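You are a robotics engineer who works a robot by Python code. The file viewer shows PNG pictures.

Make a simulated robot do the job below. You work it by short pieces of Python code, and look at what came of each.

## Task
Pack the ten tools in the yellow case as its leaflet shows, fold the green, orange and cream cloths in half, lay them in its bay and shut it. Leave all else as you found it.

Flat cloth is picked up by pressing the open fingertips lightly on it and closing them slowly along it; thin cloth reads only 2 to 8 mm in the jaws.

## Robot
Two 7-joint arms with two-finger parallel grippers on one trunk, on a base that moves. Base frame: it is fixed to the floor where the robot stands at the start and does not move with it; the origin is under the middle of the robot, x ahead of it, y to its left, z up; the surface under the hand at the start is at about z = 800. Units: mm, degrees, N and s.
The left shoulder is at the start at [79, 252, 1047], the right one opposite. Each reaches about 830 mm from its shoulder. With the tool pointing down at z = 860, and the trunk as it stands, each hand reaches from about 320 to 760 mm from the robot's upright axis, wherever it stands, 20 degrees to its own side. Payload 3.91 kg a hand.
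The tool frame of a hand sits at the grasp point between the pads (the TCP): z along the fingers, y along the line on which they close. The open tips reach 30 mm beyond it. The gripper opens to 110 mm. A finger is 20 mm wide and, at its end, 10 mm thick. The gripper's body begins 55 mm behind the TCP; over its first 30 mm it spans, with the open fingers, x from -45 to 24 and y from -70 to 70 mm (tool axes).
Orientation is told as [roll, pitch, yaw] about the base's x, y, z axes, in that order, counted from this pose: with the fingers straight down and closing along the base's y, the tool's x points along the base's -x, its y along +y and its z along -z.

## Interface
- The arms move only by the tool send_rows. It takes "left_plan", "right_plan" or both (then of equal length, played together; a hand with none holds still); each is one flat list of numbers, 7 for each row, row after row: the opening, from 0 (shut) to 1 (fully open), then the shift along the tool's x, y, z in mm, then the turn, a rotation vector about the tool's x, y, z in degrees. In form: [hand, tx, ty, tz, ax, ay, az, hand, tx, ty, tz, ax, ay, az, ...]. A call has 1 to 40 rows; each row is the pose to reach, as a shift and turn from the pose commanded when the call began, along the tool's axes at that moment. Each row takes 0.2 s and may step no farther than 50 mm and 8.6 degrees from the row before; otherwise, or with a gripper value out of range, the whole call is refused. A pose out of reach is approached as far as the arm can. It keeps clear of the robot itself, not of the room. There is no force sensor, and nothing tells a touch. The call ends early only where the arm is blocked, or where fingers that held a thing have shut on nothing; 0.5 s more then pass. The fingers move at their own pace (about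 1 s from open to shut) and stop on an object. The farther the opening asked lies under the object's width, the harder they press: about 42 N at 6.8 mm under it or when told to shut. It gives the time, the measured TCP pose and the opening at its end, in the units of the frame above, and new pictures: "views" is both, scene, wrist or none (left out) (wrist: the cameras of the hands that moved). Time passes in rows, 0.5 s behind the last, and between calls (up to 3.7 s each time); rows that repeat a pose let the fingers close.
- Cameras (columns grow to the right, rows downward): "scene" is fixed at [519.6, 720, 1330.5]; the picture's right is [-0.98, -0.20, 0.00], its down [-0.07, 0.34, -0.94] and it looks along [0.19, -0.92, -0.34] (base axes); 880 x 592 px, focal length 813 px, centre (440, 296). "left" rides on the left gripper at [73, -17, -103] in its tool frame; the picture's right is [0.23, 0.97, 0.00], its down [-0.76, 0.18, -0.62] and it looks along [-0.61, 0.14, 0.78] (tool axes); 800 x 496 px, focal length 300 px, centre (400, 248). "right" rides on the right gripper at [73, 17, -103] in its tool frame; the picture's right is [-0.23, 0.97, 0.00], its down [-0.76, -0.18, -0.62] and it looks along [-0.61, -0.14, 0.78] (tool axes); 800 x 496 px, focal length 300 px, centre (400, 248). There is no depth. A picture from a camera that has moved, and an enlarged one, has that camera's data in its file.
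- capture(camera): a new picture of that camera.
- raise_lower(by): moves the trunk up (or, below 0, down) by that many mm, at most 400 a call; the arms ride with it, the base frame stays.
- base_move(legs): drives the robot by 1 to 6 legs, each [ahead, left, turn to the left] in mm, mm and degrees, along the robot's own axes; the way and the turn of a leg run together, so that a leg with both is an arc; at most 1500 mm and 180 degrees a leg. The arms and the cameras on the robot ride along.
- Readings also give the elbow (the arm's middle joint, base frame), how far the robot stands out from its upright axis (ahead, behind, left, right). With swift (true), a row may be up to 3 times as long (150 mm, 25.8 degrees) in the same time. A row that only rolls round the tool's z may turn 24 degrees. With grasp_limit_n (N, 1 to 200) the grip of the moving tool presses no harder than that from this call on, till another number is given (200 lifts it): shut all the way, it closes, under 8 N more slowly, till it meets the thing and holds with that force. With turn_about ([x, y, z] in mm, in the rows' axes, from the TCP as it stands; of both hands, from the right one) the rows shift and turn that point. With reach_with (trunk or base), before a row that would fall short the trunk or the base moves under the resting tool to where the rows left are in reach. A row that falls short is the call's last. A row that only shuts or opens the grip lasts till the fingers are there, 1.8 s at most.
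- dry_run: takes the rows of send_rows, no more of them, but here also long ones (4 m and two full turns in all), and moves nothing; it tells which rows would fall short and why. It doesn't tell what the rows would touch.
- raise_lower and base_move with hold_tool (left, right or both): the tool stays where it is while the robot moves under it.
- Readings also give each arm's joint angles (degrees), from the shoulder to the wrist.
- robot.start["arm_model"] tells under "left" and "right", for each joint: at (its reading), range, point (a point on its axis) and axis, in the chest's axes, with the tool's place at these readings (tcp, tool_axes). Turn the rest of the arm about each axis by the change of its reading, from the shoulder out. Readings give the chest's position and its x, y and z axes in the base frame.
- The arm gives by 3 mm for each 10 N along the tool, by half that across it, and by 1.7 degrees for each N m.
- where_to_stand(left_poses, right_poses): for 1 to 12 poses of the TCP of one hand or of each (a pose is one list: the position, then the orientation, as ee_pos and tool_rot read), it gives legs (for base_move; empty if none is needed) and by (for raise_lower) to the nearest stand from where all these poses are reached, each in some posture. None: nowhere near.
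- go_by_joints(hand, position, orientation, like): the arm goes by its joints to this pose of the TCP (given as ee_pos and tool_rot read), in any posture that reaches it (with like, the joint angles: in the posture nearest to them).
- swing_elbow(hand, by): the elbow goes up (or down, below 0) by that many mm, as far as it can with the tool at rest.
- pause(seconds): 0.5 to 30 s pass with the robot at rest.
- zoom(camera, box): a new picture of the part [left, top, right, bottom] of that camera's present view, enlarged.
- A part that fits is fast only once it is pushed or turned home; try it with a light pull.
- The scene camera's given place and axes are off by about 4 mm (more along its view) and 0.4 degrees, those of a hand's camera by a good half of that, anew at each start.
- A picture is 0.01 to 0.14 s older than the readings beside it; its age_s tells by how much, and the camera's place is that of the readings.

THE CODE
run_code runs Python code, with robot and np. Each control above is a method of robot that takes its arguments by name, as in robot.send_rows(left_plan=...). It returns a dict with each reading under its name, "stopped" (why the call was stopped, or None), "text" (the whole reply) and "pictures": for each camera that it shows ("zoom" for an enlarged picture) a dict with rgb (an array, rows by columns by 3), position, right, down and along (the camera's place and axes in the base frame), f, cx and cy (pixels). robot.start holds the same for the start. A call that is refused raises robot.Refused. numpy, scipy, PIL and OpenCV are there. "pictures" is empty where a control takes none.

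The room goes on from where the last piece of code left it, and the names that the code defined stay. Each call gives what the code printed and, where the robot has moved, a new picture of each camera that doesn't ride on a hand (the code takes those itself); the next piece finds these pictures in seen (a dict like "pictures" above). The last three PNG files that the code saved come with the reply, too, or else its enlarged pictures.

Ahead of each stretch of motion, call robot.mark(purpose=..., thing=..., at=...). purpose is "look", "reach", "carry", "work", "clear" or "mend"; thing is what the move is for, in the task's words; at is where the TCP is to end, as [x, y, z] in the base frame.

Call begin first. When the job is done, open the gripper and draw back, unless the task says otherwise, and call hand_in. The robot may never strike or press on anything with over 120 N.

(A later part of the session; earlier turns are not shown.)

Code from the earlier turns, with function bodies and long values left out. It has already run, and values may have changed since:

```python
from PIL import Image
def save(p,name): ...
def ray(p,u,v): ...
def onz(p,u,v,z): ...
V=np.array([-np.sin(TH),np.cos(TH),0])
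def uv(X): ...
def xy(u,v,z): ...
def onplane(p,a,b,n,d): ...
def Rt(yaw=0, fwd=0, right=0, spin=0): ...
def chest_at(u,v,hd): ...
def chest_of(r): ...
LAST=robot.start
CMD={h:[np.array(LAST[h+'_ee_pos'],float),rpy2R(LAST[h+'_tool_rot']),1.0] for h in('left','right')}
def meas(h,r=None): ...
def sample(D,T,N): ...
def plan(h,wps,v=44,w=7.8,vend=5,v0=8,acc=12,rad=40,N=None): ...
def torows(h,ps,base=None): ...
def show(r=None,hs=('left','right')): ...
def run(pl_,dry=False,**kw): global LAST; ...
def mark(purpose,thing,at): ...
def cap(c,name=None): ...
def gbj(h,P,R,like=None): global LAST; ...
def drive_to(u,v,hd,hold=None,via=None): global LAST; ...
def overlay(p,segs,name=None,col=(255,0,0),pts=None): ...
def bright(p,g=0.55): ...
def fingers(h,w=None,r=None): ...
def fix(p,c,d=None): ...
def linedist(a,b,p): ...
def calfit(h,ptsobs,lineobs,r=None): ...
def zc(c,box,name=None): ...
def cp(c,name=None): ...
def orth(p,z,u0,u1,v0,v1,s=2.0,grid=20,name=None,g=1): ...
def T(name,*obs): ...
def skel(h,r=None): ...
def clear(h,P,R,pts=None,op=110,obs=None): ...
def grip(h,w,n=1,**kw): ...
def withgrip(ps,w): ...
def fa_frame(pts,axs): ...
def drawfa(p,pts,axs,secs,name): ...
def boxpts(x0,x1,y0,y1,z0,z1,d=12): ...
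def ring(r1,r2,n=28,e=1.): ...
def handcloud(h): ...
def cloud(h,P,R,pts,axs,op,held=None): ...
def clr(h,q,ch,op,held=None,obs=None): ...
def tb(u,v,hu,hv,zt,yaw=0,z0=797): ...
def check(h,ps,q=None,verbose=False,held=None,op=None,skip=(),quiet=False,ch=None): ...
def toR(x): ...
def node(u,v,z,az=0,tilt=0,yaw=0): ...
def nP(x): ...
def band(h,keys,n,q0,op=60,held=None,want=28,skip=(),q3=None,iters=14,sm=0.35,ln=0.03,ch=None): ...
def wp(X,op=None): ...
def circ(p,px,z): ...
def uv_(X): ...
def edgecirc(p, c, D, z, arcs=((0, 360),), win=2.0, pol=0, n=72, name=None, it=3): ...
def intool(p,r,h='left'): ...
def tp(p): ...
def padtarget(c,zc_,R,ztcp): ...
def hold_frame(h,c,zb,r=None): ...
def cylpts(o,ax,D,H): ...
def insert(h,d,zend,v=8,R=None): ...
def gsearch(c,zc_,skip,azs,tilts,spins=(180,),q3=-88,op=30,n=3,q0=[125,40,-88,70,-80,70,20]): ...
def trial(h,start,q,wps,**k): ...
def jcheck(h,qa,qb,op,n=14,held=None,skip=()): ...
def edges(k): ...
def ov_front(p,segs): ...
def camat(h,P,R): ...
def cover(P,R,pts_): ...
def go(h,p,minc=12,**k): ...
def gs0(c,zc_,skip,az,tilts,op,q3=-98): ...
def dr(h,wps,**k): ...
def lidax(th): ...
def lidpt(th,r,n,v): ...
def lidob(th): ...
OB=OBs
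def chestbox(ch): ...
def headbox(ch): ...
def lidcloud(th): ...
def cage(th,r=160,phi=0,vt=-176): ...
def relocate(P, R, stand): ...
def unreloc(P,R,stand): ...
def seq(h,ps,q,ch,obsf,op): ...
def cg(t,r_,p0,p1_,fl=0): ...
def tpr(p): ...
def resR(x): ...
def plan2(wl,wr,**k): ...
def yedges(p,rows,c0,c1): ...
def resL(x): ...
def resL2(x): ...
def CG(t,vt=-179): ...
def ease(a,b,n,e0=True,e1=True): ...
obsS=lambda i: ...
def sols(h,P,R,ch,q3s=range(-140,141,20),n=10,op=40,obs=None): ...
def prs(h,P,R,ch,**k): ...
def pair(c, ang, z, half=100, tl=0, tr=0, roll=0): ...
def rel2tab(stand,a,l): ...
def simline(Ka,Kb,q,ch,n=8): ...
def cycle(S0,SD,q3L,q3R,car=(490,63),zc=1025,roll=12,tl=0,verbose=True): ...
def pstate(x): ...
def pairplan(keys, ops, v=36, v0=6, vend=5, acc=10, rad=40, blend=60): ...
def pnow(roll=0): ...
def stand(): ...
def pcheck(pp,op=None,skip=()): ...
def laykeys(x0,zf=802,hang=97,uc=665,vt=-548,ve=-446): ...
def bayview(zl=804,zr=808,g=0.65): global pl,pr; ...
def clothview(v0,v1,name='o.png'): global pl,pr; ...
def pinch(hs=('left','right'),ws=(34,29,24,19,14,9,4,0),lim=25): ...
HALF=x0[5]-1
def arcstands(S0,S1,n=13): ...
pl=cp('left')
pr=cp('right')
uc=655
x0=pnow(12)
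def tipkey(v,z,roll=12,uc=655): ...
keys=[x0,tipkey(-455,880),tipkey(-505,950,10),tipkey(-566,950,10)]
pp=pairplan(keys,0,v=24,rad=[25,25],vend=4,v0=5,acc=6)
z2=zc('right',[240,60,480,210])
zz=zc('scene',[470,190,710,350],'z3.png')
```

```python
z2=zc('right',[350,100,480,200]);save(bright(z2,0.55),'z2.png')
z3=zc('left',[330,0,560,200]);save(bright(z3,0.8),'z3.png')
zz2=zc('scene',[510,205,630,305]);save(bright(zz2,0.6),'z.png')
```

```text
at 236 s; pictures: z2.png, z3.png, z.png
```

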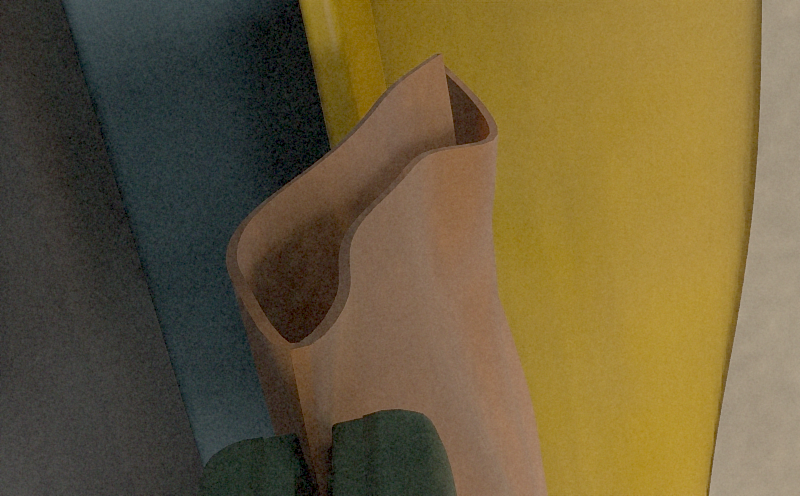

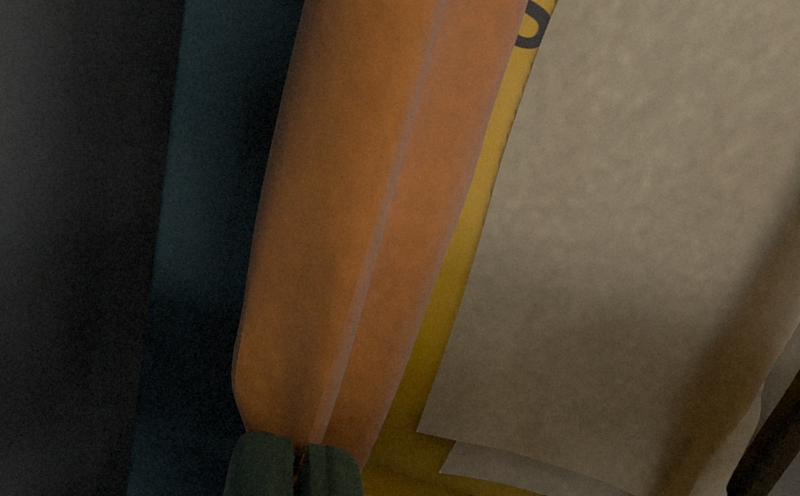

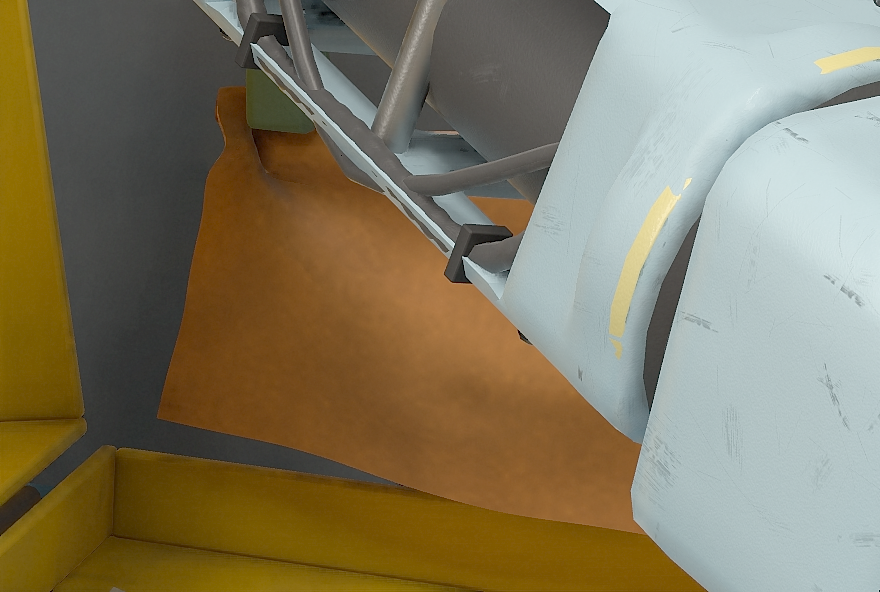

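```python
x0=pnow(10)
def arckeys(x0,L,zf=802,ze=818,uc=655,E=-562,ve=-436):
    pts=[(E-6,zf+L+8),(E+17,zf+L-3)]+[(E+(L+k)*np.sin(np.radians(a)),zf+(L+k)*np.cos(np.radians(a))) for a,k in((25,-2),(44,0),(62,4))]+[(ve-7,ze+10),(ve,ze)]
    return [x0]+[tipkey(v,z,10 if i==0 else 12,uc) for i,(v,z) in enumerate(pts)]
keys=arckeys(x0,112,uc=657,ve=-437,ze=817)
print(np.round(keys))
pp=pairplan(keys,0,v=15,rad=[9,12,15,15,12,5],vend=4,v0=5,acc=4)
pcheck(pp,op=4,skip=('table',));print(run(pp,dry=True))
mark('carry','orange cloth',xy(*keys[-1][:3]))
run(pp)
bayview(807,811)
```

```text
[[ 655. -561.  980.    0.   10.   99.]
 [ 657. -563.  952.    0.   10.   99.]
 [ 657. -539.  940.    0.   12.   99.]
 [ 657. -509.  931.    0.   12.   99.]
 [ 657. -478.  912.    0.   12.   99.]
 [ 657. -453.  886.    0.   12.   99.]
 [ 657. -438.  856.    0.   12.   99.]
 [ 657. -431.  846.    0.   12.   99.]]
rows 16 min clear ((38.6, 'flange'), 15) max err 0.0 min margin 30 end q [133, 37, -108, 89, -83, 67, -84] elbow [ 756.   -87.8 1088.8]
rows 16 min clear ((29.7, 'white2'), 15) max err 0.0 min margin 19 end q [132, 1, -101, 93, 90, -87, 47] elbow [ 325.3 -586.1 1092.4]
every row is in reach
left uv [ 755.7 -429.4  846.4] err [0.  1.4 0.1] 0.14 grip 1.4 q [133, 37, -108, 90, -83, 67, -84] elbow [ 756.9  -86.3 1089.1]
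right uv [ 559.  -429.3  850.4] err [1.3 1.3 0.1] 0.24 grip 2.2 q [132, 1, -101, 93, 90, -87, 46] elbow [ 326.9 -584.6 1092.9]
at 240 s; pictures: scene, o.png, z2.png, z3.png
```

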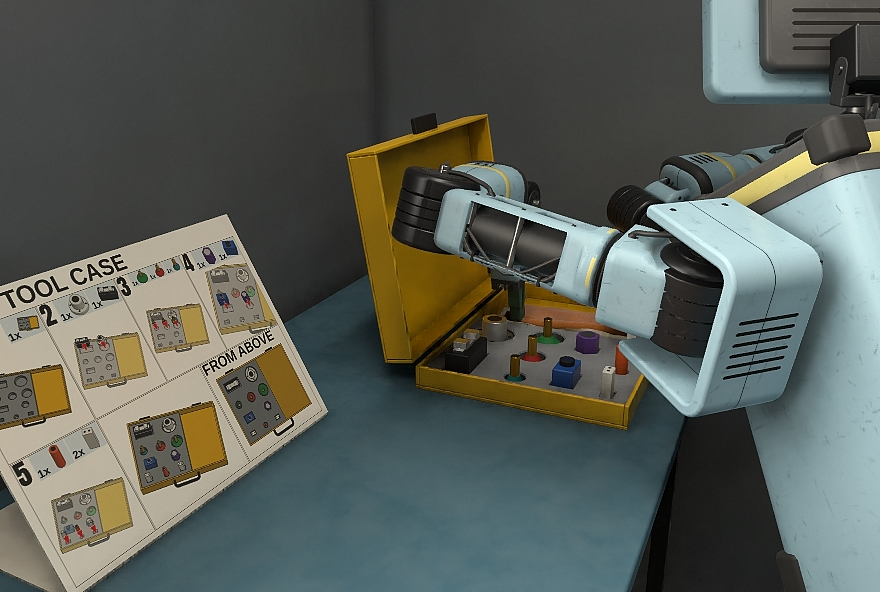

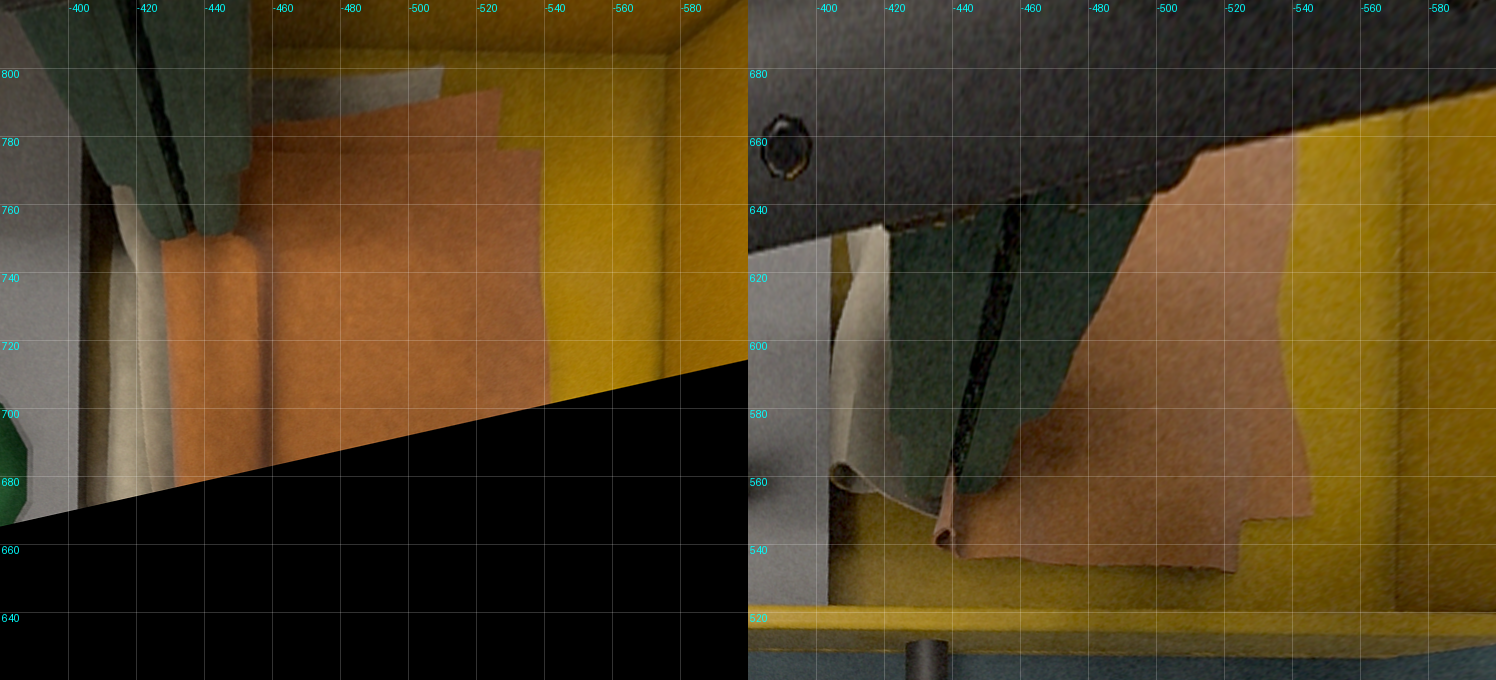

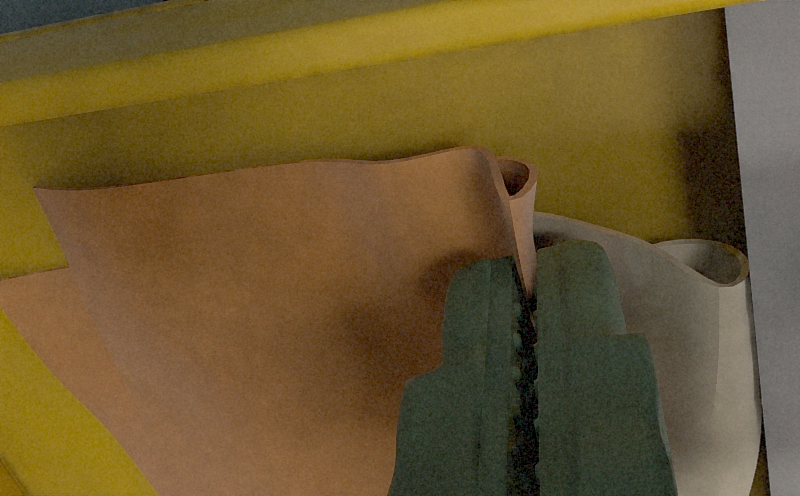

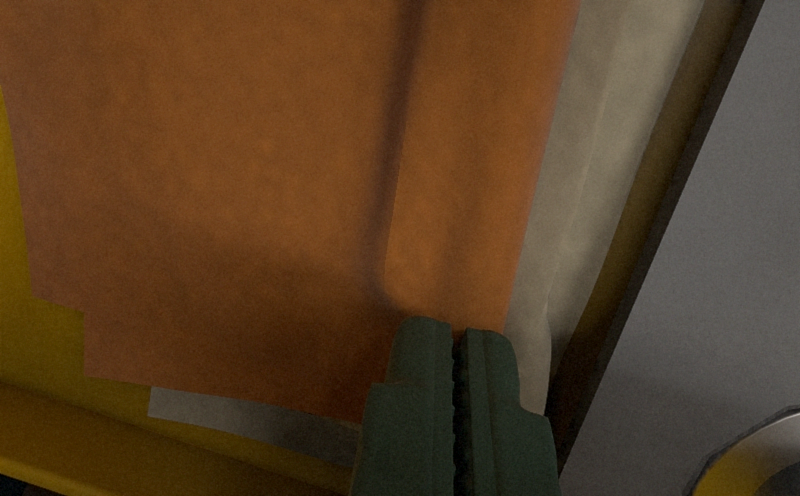

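```python
PL0,RL0,_=CMD['left'];PR0,RR0,_=CMD['right']
PRh=xy(568,-503,858)
a=plan2([(PL0+xy(0,6,1),RL0,16),(PL0+xy(0,14,18),RL0,16),(PL0+xy(-5,10,62),RL0,16)],[(PR0+xy(0,0,22),RR0,16),(PR0+xy(4,-30,26),Rt(0,0,7),16),(PRh,Rt(0,0,2),16)],v=16,v0=5,vend=5,acc=5,rad=8)
a={'left':[(PL0,RL0,16/110)]+[(P,R,16/110) for P,R,o in a['left']],'right':[(PR0,RR0,16/110)]+[(P,R,16/110) for P,R,o in a['right']]}
pcheck(a,op=16,skip=('table',));print(run(a,dry=True))
mark('clear','orange cloth',PRh)
run(a)
bayview(807,811);save(pl,'z3.png');save(bright(pr,0.65),'z2.png')
```

```text
rows 9 min clear ((30.3, 'flange'), 3) max err 0.0 min margin 31 end q [139, 39, -105, 92, -79, 73, -84] elbow [ 754.3  -73.4 1116.8]
rows 9 min clear ((28.8, 'white2'), 0) max err 0.0 min margin 24 end q [129, 10, -98, 86, 95, -85, 30] elbow [ 288.7 -624.2 1078.8]
every row is in reach
left uv [ 751.1 -419.3  908.4] err [0.4 1.4 0.1] 0.1 grip 15.5 q [139, 39, -106, 92, -79, 72, -84] elbow [ 754.   -72.7 1118.1]
right uv [ 567.8 -502.1  857.9] err [-0.   0.9 -0.1] 0.37 grip 16.2 q [128, 10, -97, 86, 94, -85, 30] elbow [ 289.3 -624.1 1077.1]
at 243 s; pictures: scene, o.png, z3.png, z2.png
```

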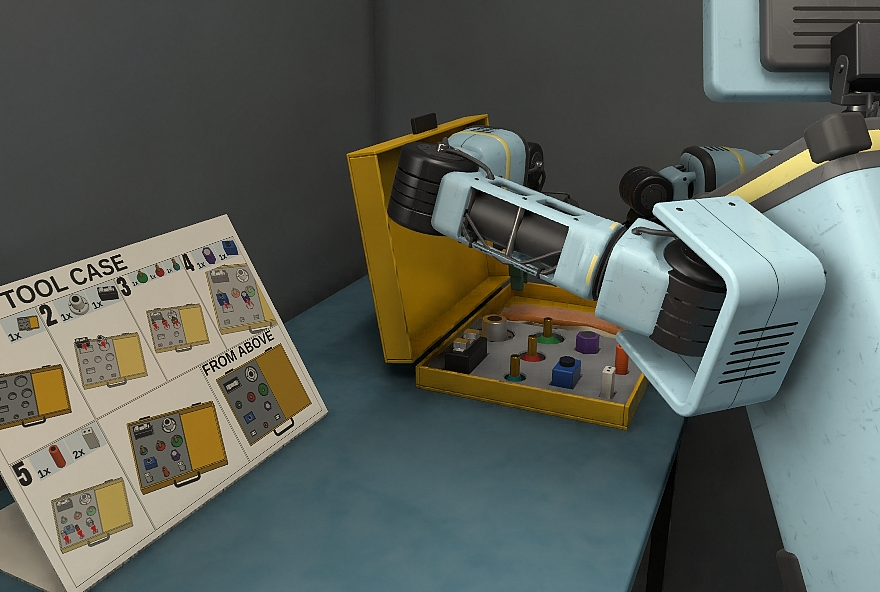

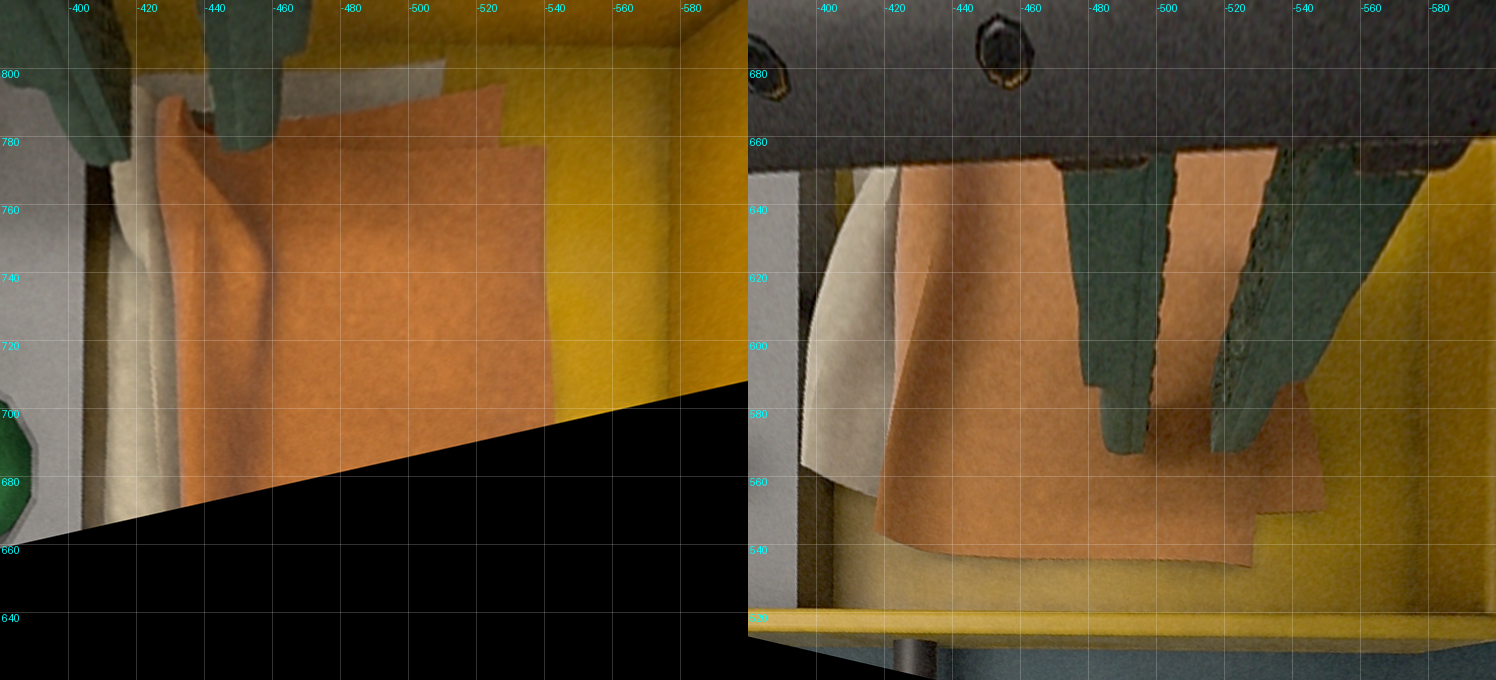

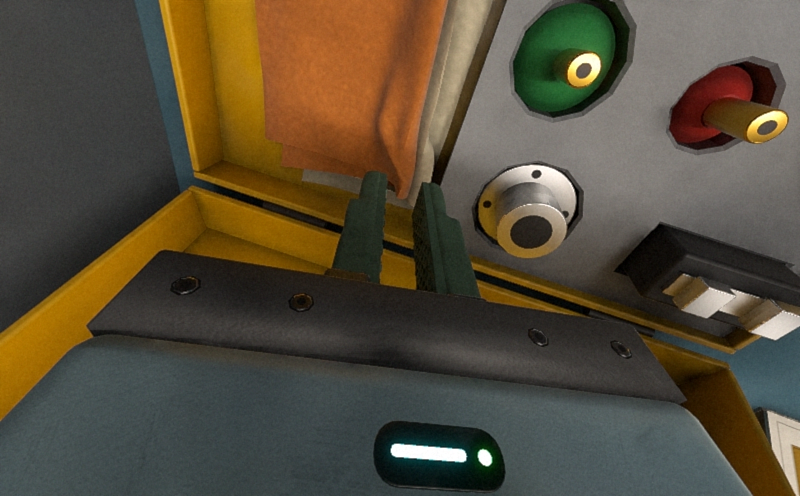

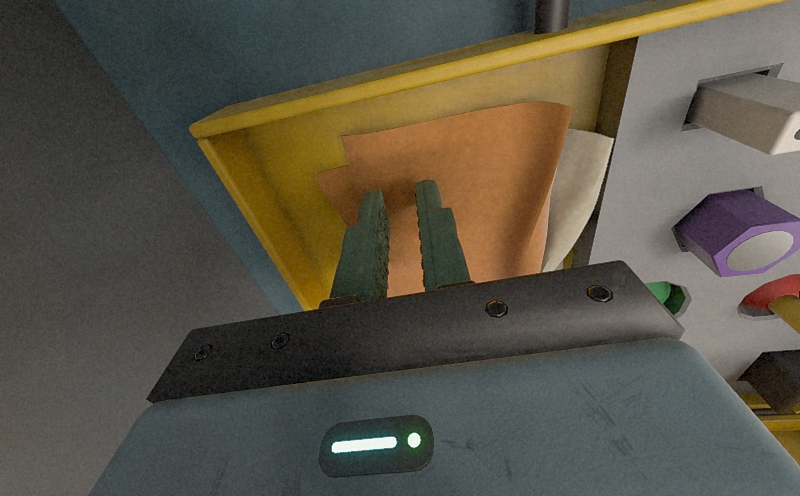

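```python
Pp=xy(566,-498,838.5);Rv=Rt(0)
mark('work','orange cloth',Pp)
run({'right':plan('right',[(Pp+[0,0,8],Rv,16),(Pp,Rv,16)],v=6,v0=5,vend=2,rad=3)})
pr=cp('right');orth(pr,809,500,660,-600,-380,s=4,grid=20,g=0.65,name='o.png')
```

```text
right uv [ 566.  -496.4  839.6] err [0.4 1.6 1.1] 0.37 grip 16.2 q [128, 10, -99, 87, 94, -82, 31] elbow [ 288.4 -625.2 1068. ]
at 244 s; pictures: scene, o.png
```

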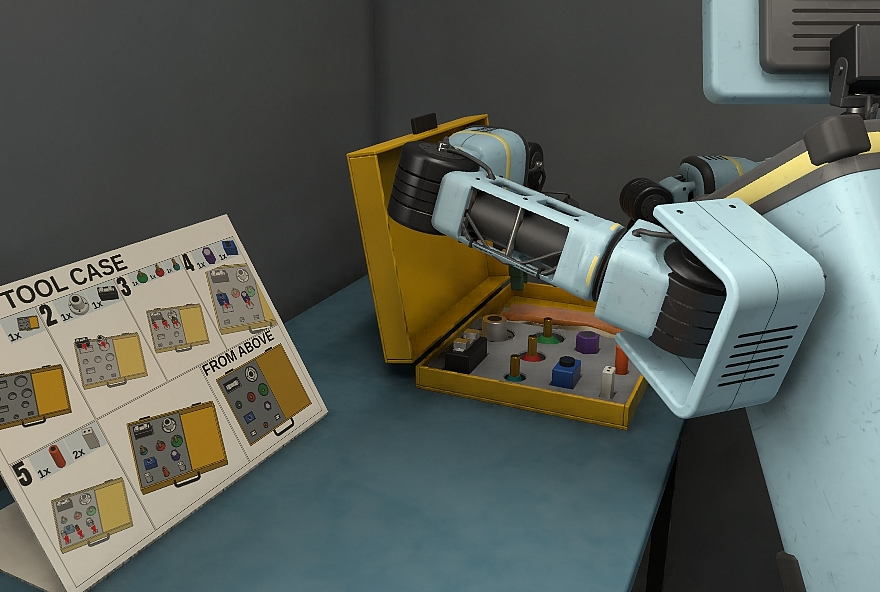

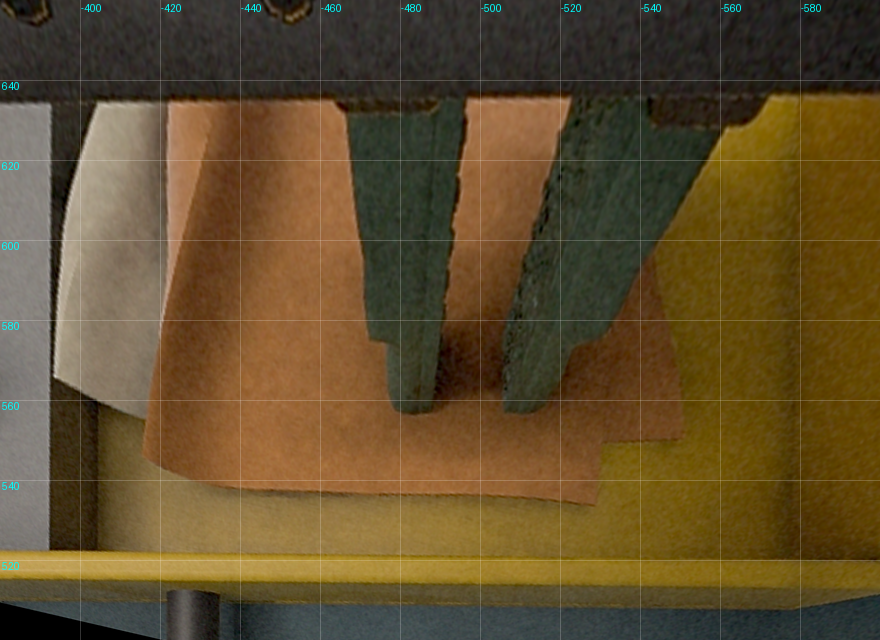

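```python
Pq=xy(573,-508,838)
mark('work','orange cloth',Pq)
run({'right':plan('right',[(Pq,Rv,16)],v=3.5,v0=2,vend=2)})
bayview(807,809);save(pl,'z3.png');save(bright(pr,0.65),'z2.png')
```

```text
right uv [ 573.1 -506.7  839.2] err [0.3 1.2 1.2] 0.32 grip 16.2 q [127, 10, -98, 84, 95, -83, 28] elbow [ 290.2 -624.  1066.1]
at 245 s; pictures: scene, o.png, z3.png, z2.png
```

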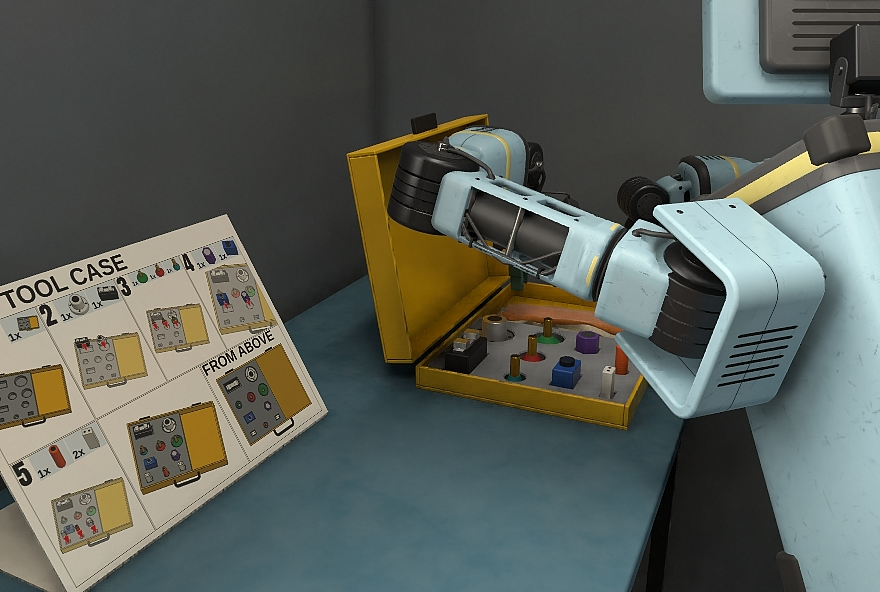

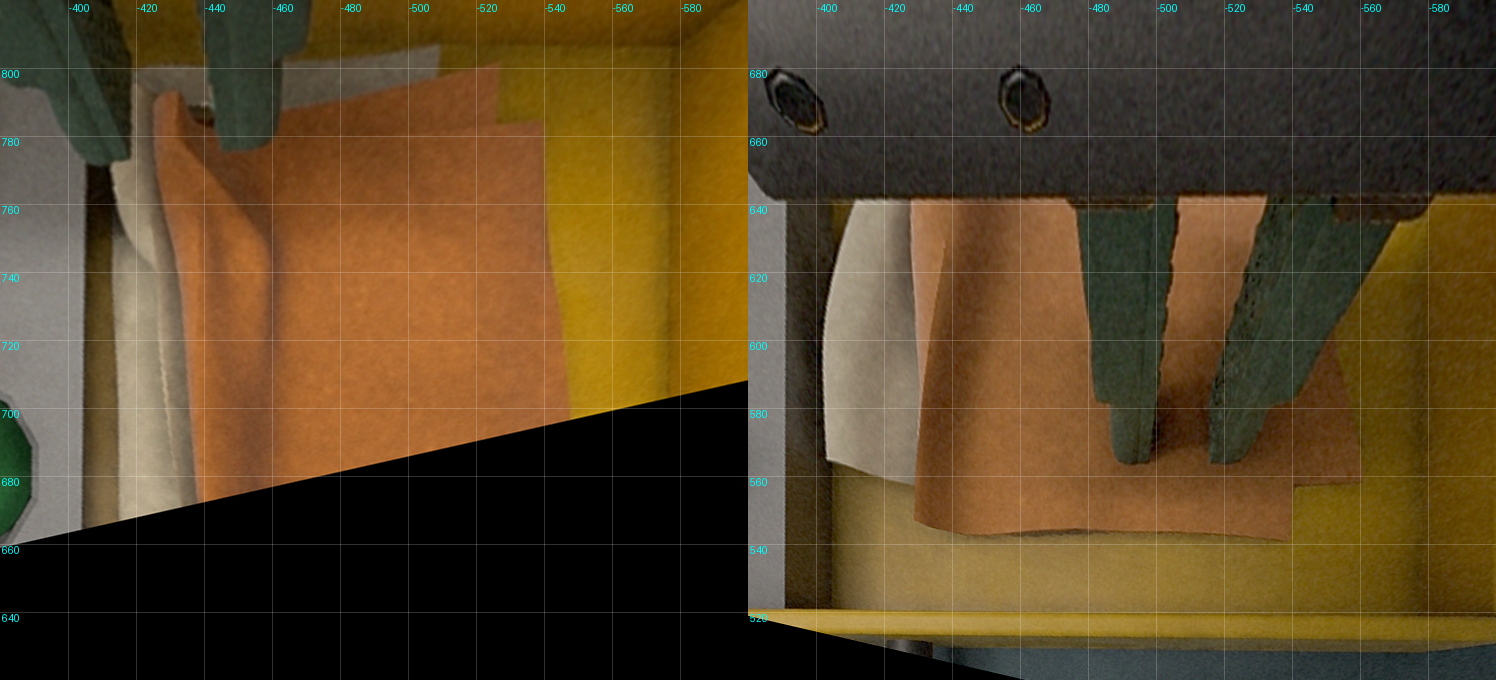

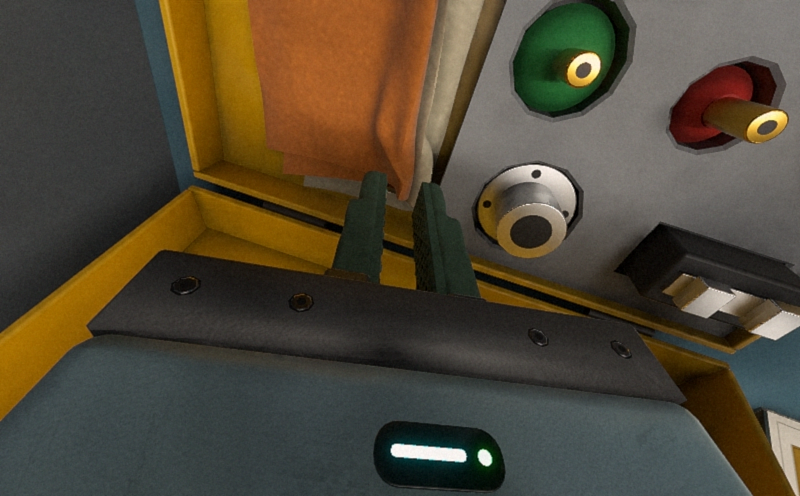

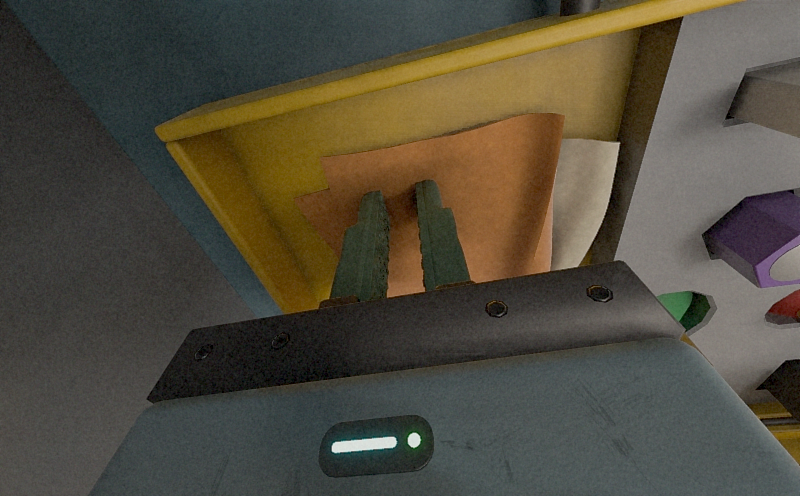

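```python
Pp=xy(540.5,-513,833.8)
mark('mend','orange cloth',Pp)
run({'right':plan('right',[(CMD['right'][0]+[0,0,10],Rv,16),(Pp+[0,0,14],Rv,16),(Pp,Rv,16)],v=9,v0=4,vend=2,rad=5,acc=4)})
pr=cp('right');orth(pr,807,500,660,-600,-380,s=4,grid=20,g=0.65,name='o.png')
```

```text
right uv [ 541.4 -509.5  837.9] err [1.6 3.2 4.1] 0.62 grip 16.2 q [127, 15, -98, 92, 93, -82, 31] elbow [ 264.5 -642.8 1065. ]
at 247 s; pictures: scene, o.png
```

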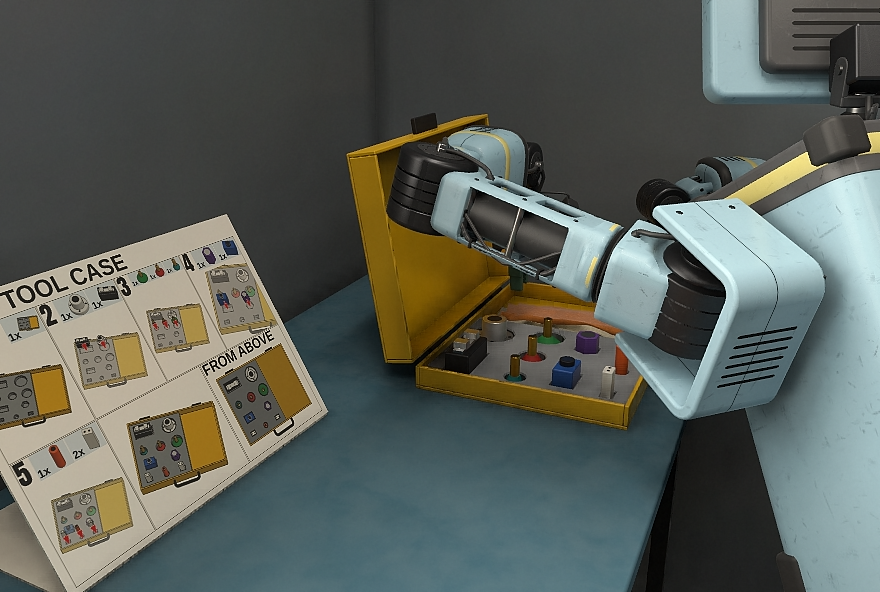

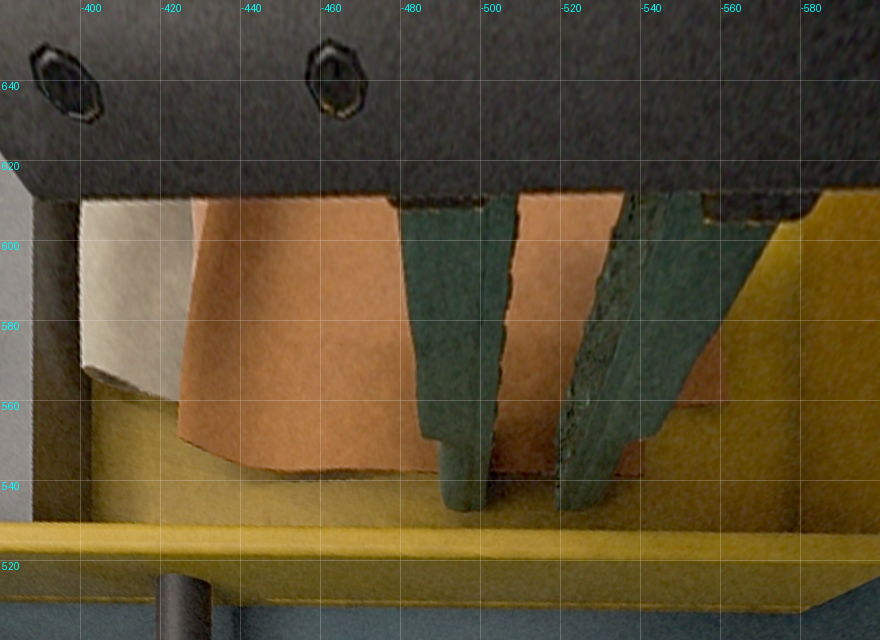

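```python
Pq=xy(543,-530,835.2)
mark('work','orange cloth',Pq)
p=plan('right',[(Pq,Rv,16),(Pq+xy(8,4,30),Rv,16)],v=5,v0=2,vend=5,rad=1)
p=plan('right',[(Pq,Rv,16)],v=4,v0=2,vend=2)
check('right',p,op=16,skip=('table',))
run({'right':p})
bayview(807,808);save(pl,'z3.png');save(bright(pr,0.65),'z2.png')
```

```text
rows 5 min clear ((13.0, 'rimF'), 0) max err 0.0 min margin 32 end q [127, 17, -98, 90, 93, -83, 28] elbow [ 259.  -644.9 1063.5]
STOPPED None clock: 247.8
left_ee_pos: [649.2, -564.3, 908.5]
left_tool_rot: [-12.2, 0.2, -12.1]
left_grip_width: 15.5
left_joint angles: [140.0, 38.8, -106.4, 92.1, -78.2, 72.1, -83.8]
left_elbow: [722.0, -228.0, 1119.0]
right_ee_pos: [425.0, -625.0, 838.0]
right_tool_rot: [-0.2, 0.0, -11.8]
right_grip_width: 16.2
right_joint angles: [126.7, 16.0, -98.1, 90.2, 93.4, -82.8, 28.4]
right_elbow: [121.1, -685.9, 1062.9]
right joints allow a turn about the tool's z of: [140.0, -200.0]
trunk travel left (down, up): [-310.0, 205.0]
robot x, y, heading: [163.8, -174.7, -57.2]
stands out: [640.0, 320.0, 520.0, 380.0]
chest position: [202.6, -222.5, 1057.8]
chest axes: [[0.4517, -0.7059, -0.5457], [0.8409, 0.5412, -0.004], [0.2981, -0.4571, 0.838]]
right uv [ 546.6 -522.   838. ] err [5.2 7.  2.8] 0.36 grip 16.2 q [127, 16, -98, 90, 93, -83, 28] elbow [ 262.2 -645.3 1062.9]
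Traceback (most recent call last):
  File "code187", line 6, in <module>
    run({'right':p})
    ~~~^^^^^^^^^^^^^
  File "code15", line 59, in run
    print('STOPPED',r['stopped'],r['text']);show(hs=list(pl_));raise RuntimeError('stopped')
                                                               ^^^^^^^^^^^^^^^^^^^^^^^^^^^^^
RuntimeError: stopped
at 248 s; pictures: scene
```

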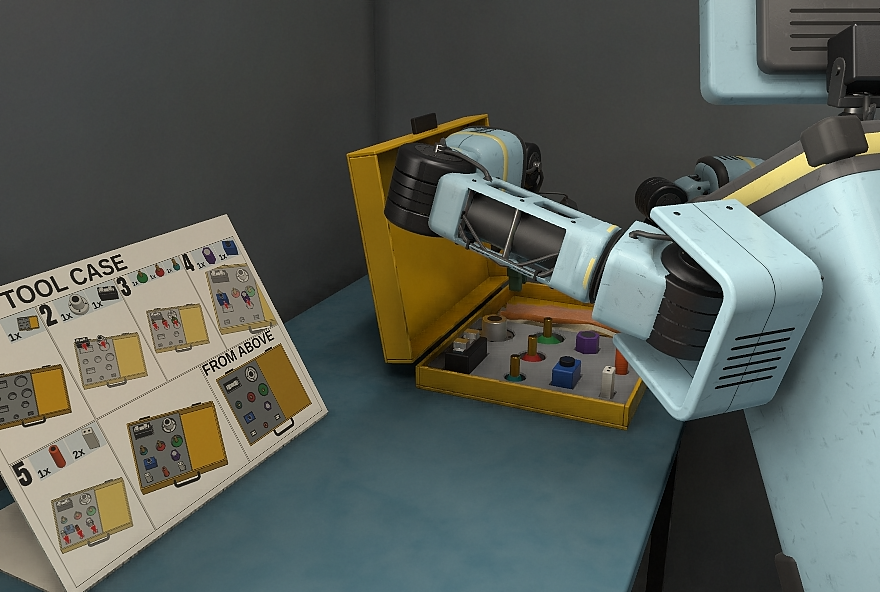

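```python
bayview(807,808);save(pl,'z3.png');save(bright(pr,0.65),'z2.png')
print(clr('right',np.array(LAST['right_joint angles']),chest_of(LAST),16,None,{'wall':OB['wall']}),stand())
zz=zc('scene',[560,100,880,320],'z.png')
```

```text
(26.4, 'wall') (np.float64(196.7812571203574), np.float64(-136.4832108580825), np.float64(-45.1))
at 248 s; pictures: z3.png, z2.png, z.png
```

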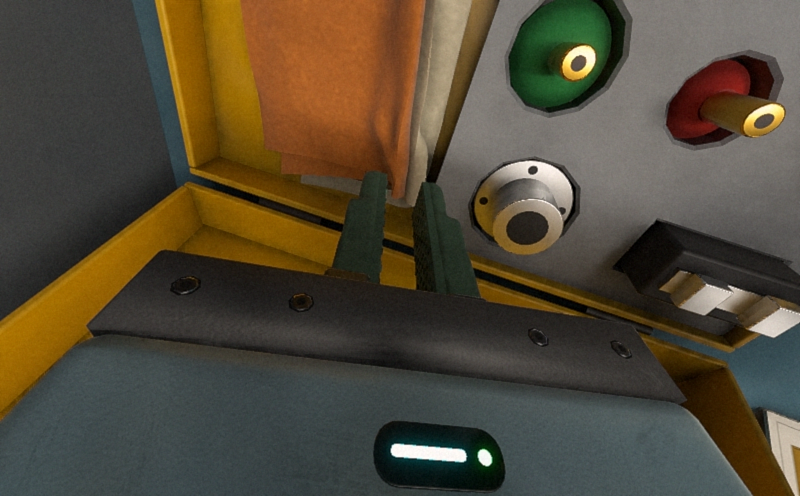

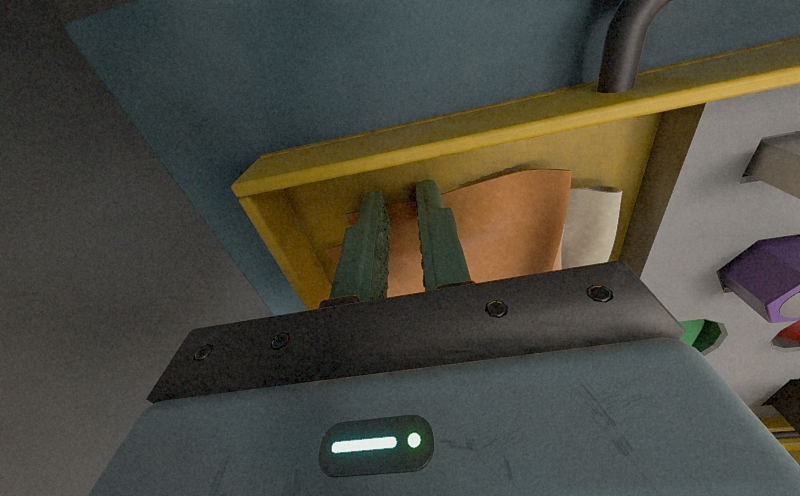

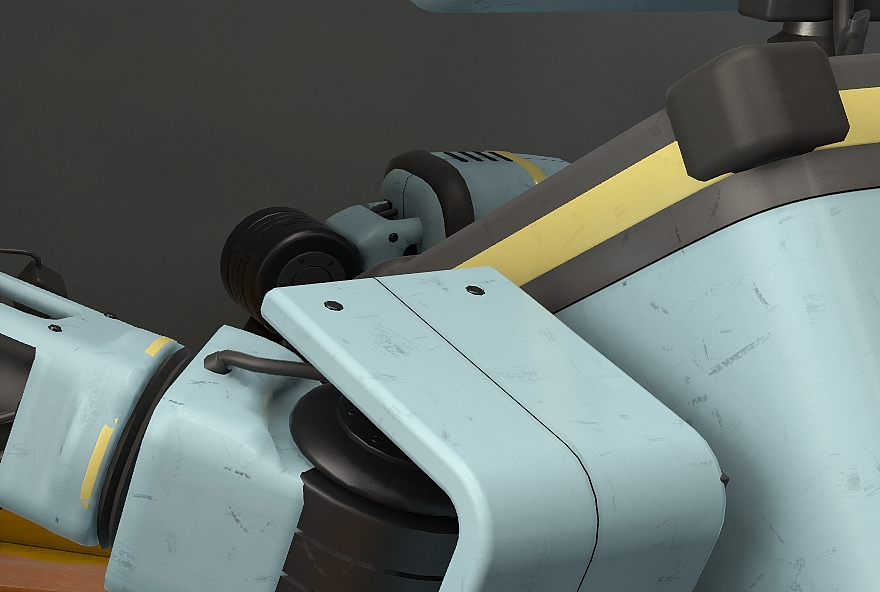

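```python
Pm=meas('right')[0];Pu=Pm+xy(30,22,45)
mark('clear','orange cloth',Pu)
p=plan('right',[(Pm+[0,0,2],Rv,16),(Pm+xy(2,2,14),Rv,16),(Pu,Rv,16)],v=14,v0=6,vend=6,rad=3)
run({'right':p})
print(LAST['chest axes'],uv(meas('left')[0]))
bayview(807,808);save(pl,'z3.png');save(bright(pr,0.65),'z2.png')
```

```text
right uv [ 576.8 -499.5  883.6] err [0.4 0.5 0.6] 0.14 grip 16.2 q [130, 9, -95, 83, 98, -87, 29] elbow [ 292.3 -619.6 1086.9]
[[0.453, -0.7045, -0.5463], [0.8411, 0.5408, 0.0], [0.2954, -0.4595, 0.8376]] [ 751.  -419.1  908.2]
at 250 s; pictures: scene, o.png, z3.png, z2.png
```

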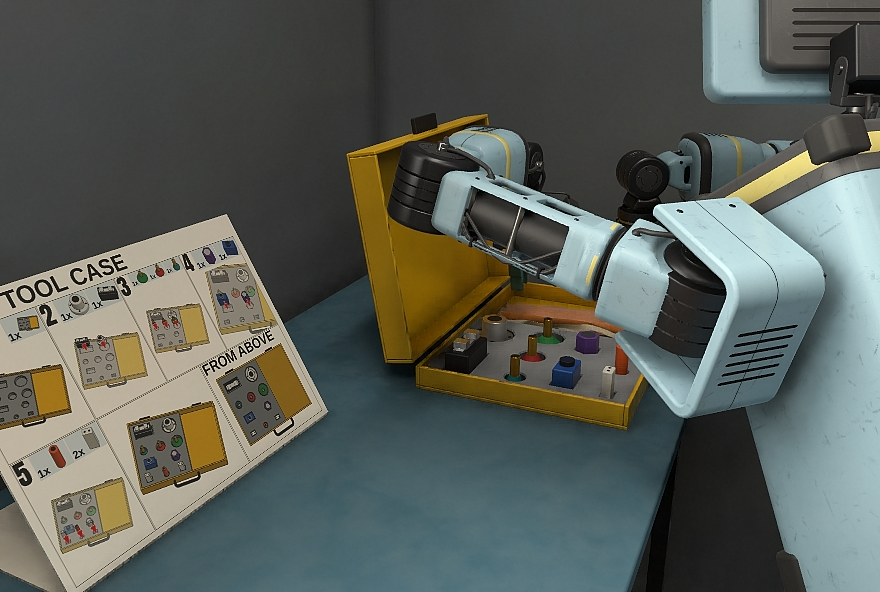

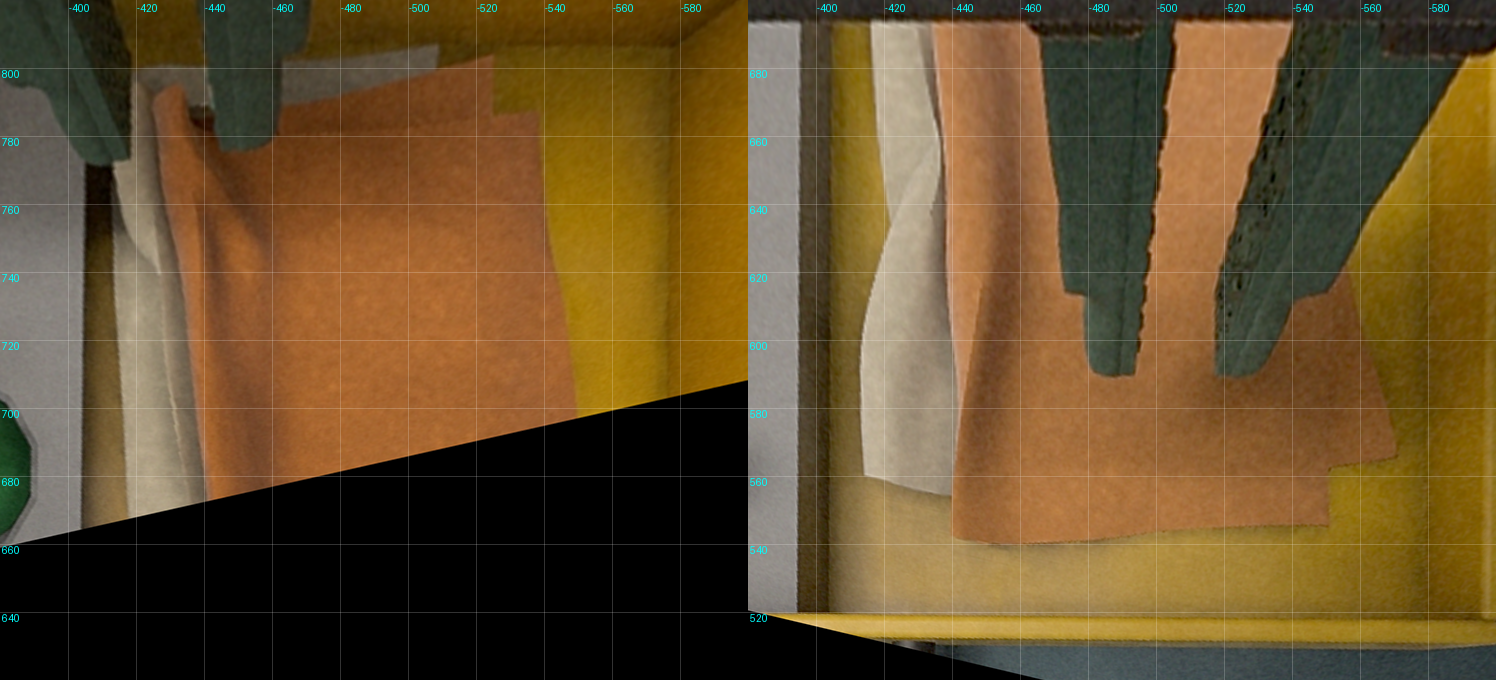

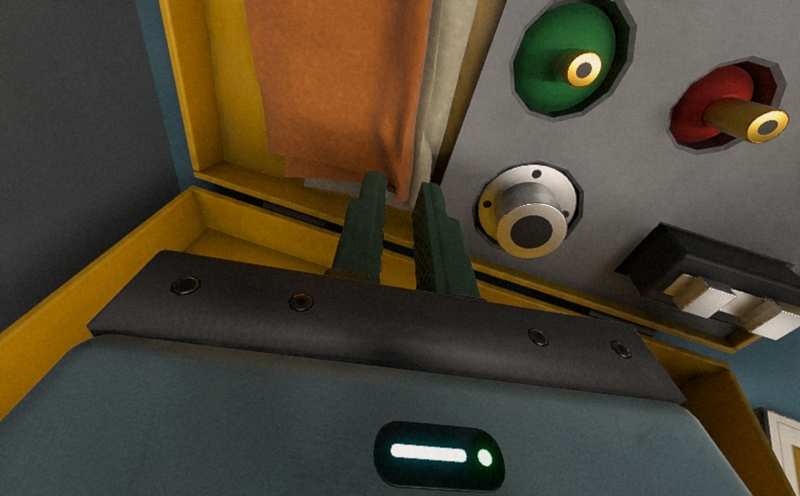

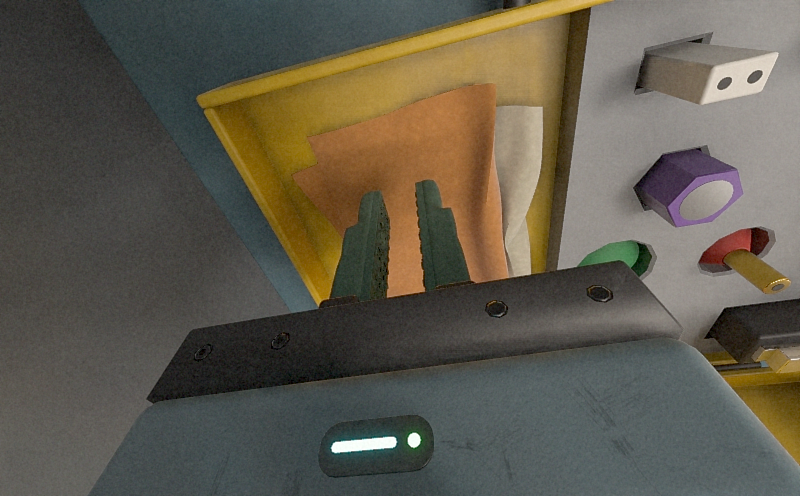

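```python
S=stand();xc=np.array([*rel2tab(S,490,80),985,0,0,100]);K=pstate(xc)
pp=plan2([(K['left'][0],K['left'][1],45)],[(CMD['right'][0]+xy(-5,15,45),Rv,30),(K['right'][0],K['right'][1],45)],v=34,vend=8,rad=25)
qq=pcheck(pp)
SG=(140,620,0);VIA=(140,250,-12)
for s_ in arcstands(S,VIA,9)+arcstands(VIA,SG,5):
    ch=chest_at(*s_);print(np.round(s_),[clr(h,qq[h],ch,45) for h in('left','right')])
```

```text
rows 7 min clear ((53.7, 'lidL'), 0) max err 0.0 min margin 22 end q [148, 28, -104, 86, -68, 89, -80] elbow [ 725.8 -120.5 1168. ]
rows 7 min clear ((42.8, 'wall'), 6) max err 0.0 min margin 22 end q [141, 13, -87, 103, 109, -93, 45] elbow [ 262.9 -625.2 1151.4]
[ 197. -137.  -45.] [(81.4, 'lidL'), (40.5, 'wall')]
[202. -87. -41.] [(82.9, 'lidT'), (95.6, 'wall')]
[204. -38. -37.] [(71.2, 'lidL'), (95.9, 'orange')]
[202.  12. -33.] [(53.7, 'lidL'), (97.2, 'white1')]
[197.  61. -29.] [(53.4, 'lidL'), (100.8, 'white1')]
[188. 110. -24.] [(120.9, 'lidL'), (140.9, 'white1')]
[175. 157. -20.] [(158.1, 'table'), (162.2, 'table')]
[159. 204. -16.] [(158.1, 'table'), (162.2, 'table')]
[140. 250. -12.] [(158.1, 'table'), (162.2, 'table')]
[140. 250. -12.] [(158.1, 'table'), (162.2, 'table')]
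[147. 342.  -9.] [(158.1, 'table'), (162.2, 'table')]
[150. 435.  -6.] [(158.1, 'table'), (162.2, 'table')]
[147. 528.  -3.] [(158.1, 'table'), (162.2, 'table')]
[140. 620.   0.] [(158.1, 'table'), (162.2, 'table')]
at 250 s; pictures: none, as the robot has not moved
```

```python
def camfor(h,P,R):
    p=cp(h);P0,R0=meas(h);Tm=R@R0.T;q=dict(p);q['position']=P+Tm@(np.array(p['position'])-P0)
    for k in('right','down','along'):q[k]=Tm@np.array(p[k])
    return q
c=camfor('left',xy(731.3,450.5,1033.8),Rt(40.5))
for px in[(738,220),(740,240),(746,390),(748,356),(800,345),(752,386),(800,440),(760,480)]:
    print(px,[uv(onz(c,*px,z)).round().tolist() for z in(797,400,0)])
c=camfor('left',xy(630.2,428.8,854.3),Rt(86.6))
for px in[(685,400),(788,342),(730,376),(800,470),(780,378)]:
    print(px,[uv(onz(c,*px,z)).round().tolist() for z in(797,400,0)])
```

```text
(738, 220) [[452.0, 846.0, 797.0], [177.0, 1376.0, 400.0], [-101.0, 1910.0, 0.0]]
(740, 240) [[451.0, 889.0, 797.0], [174.0, 1470.0, 400.0], [-105.0, 2055.0, 0.0]]
(746, 390) [[450.0, 1442.0, 797.0], [171.0, 2668.0, 400.0], [-110.0, 3904.0, 0.0]]
(748, 356) [[444.0, 1266.0, 797.0], [160.0, 2287.0, 400.0], [-127.0, 3315.0, 0.0]]
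(800, 345) [[361.0, 1279.0, 797.0], [-20.0, 2316.0, 400.0], [-405.0, 3360.0, 0.0]]
(752, 386) [[438.0, 1427.0, 797.0], [146.0, 2635.0, 400.0], [-148.0, 3853.0, 0.0]]
(800, 440) [[322.0, 1926.0, 797.0], [-105.0, 3716.0, 400.0], [-535.0, 5520.0, 0.0]]
(760, 480) [[415.0, 2364.0, 797.0], [96.0, 4666.0, 400.0], [-225.0, 6986.0, 0.0]]
(685, 400) [[257.0, 652.0, 797.0], [-698.0, 1382.0, 400.0], [-1661.0, 2116.0, 0.0]]
(788, 342) [[250.0, 534.0, 797.0], [-723.0, 972.0, 400.0], [-1703.0, 1414.0, 0.0]]
(730, 376) [[251.0, 596.0, 797.0], [-719.0, 1187.0, 400.0], [-1695.0, 1783.0, -0.0]]
(800, 470) [[-134.0, 850.0, 797.0], [-2052.0, 2067.0, 400.0], [-3986.0, 3293.0, 0.0]]
(780, 378) [[195.0, 591.0, 797.0], [-913.0, 1170.0, 400.0], [-2030.0, 1753.0, 0.0]]
at 250 s; pictures: none, as the robot has not moved
```

```python
mark('clear','orange cloth',xy(*xc[:3]))
run(pp)
mark('reach','green cloth',xy(*rel2tab(SG,490,80),985))
r=drive_to(*SG,via=[VIA])
pl=cp('left');pr=cp('right')
b=orth(pl,797,460,780,470,790,s=2.4,grid=20);a=orth(pr,801,460,780,470,790,s=2.4,grid=20,g=0.8)
I=Image.new('RGB',(a.width*2,a.height));I.paste(b,(0,0));I.paste(a,(a.width,0));I.save('o2.png');save(pl,'l.png')
```

```text
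left uv [ 698.9 -426.4  985.2] err [0.5 1.5 0.2] 0.1 grip 45.7 q [147, 29, -104, 86, -69, 90, -79] elbow [ 727.  -119.3 1165.9]
right uv [ 499.4 -427.7  989.4] err [0.6 0.1 0.4] 0.14 grip 46.1 q [142, 14, -87, 103, 109, -93, 45] elbow [ 261.8 -624.9 1153.1]
legs [[-238.2  316.8   33.2]
 [ -38.7  368.6   12. ]]
stopped None stand [139.  620.5   0. ] 0.1
left uv [700.8 770.4 985.3] err [0. 0. 0.] 0.0 grip 45.7 q [147, 29, -104, 86, -69, 90, -79] elbow [ 502.2 1006.6 1166.1]
right uv [561.1 627.7 989.2] err [0. 0. 0.] 0.0 grip 46.1 q [142, 14, -87, 103, 109, -93, 45] elbow [ 534.9  320.1 1153. ]
at 259 s; pictures: scene, o2.png, l.png
```

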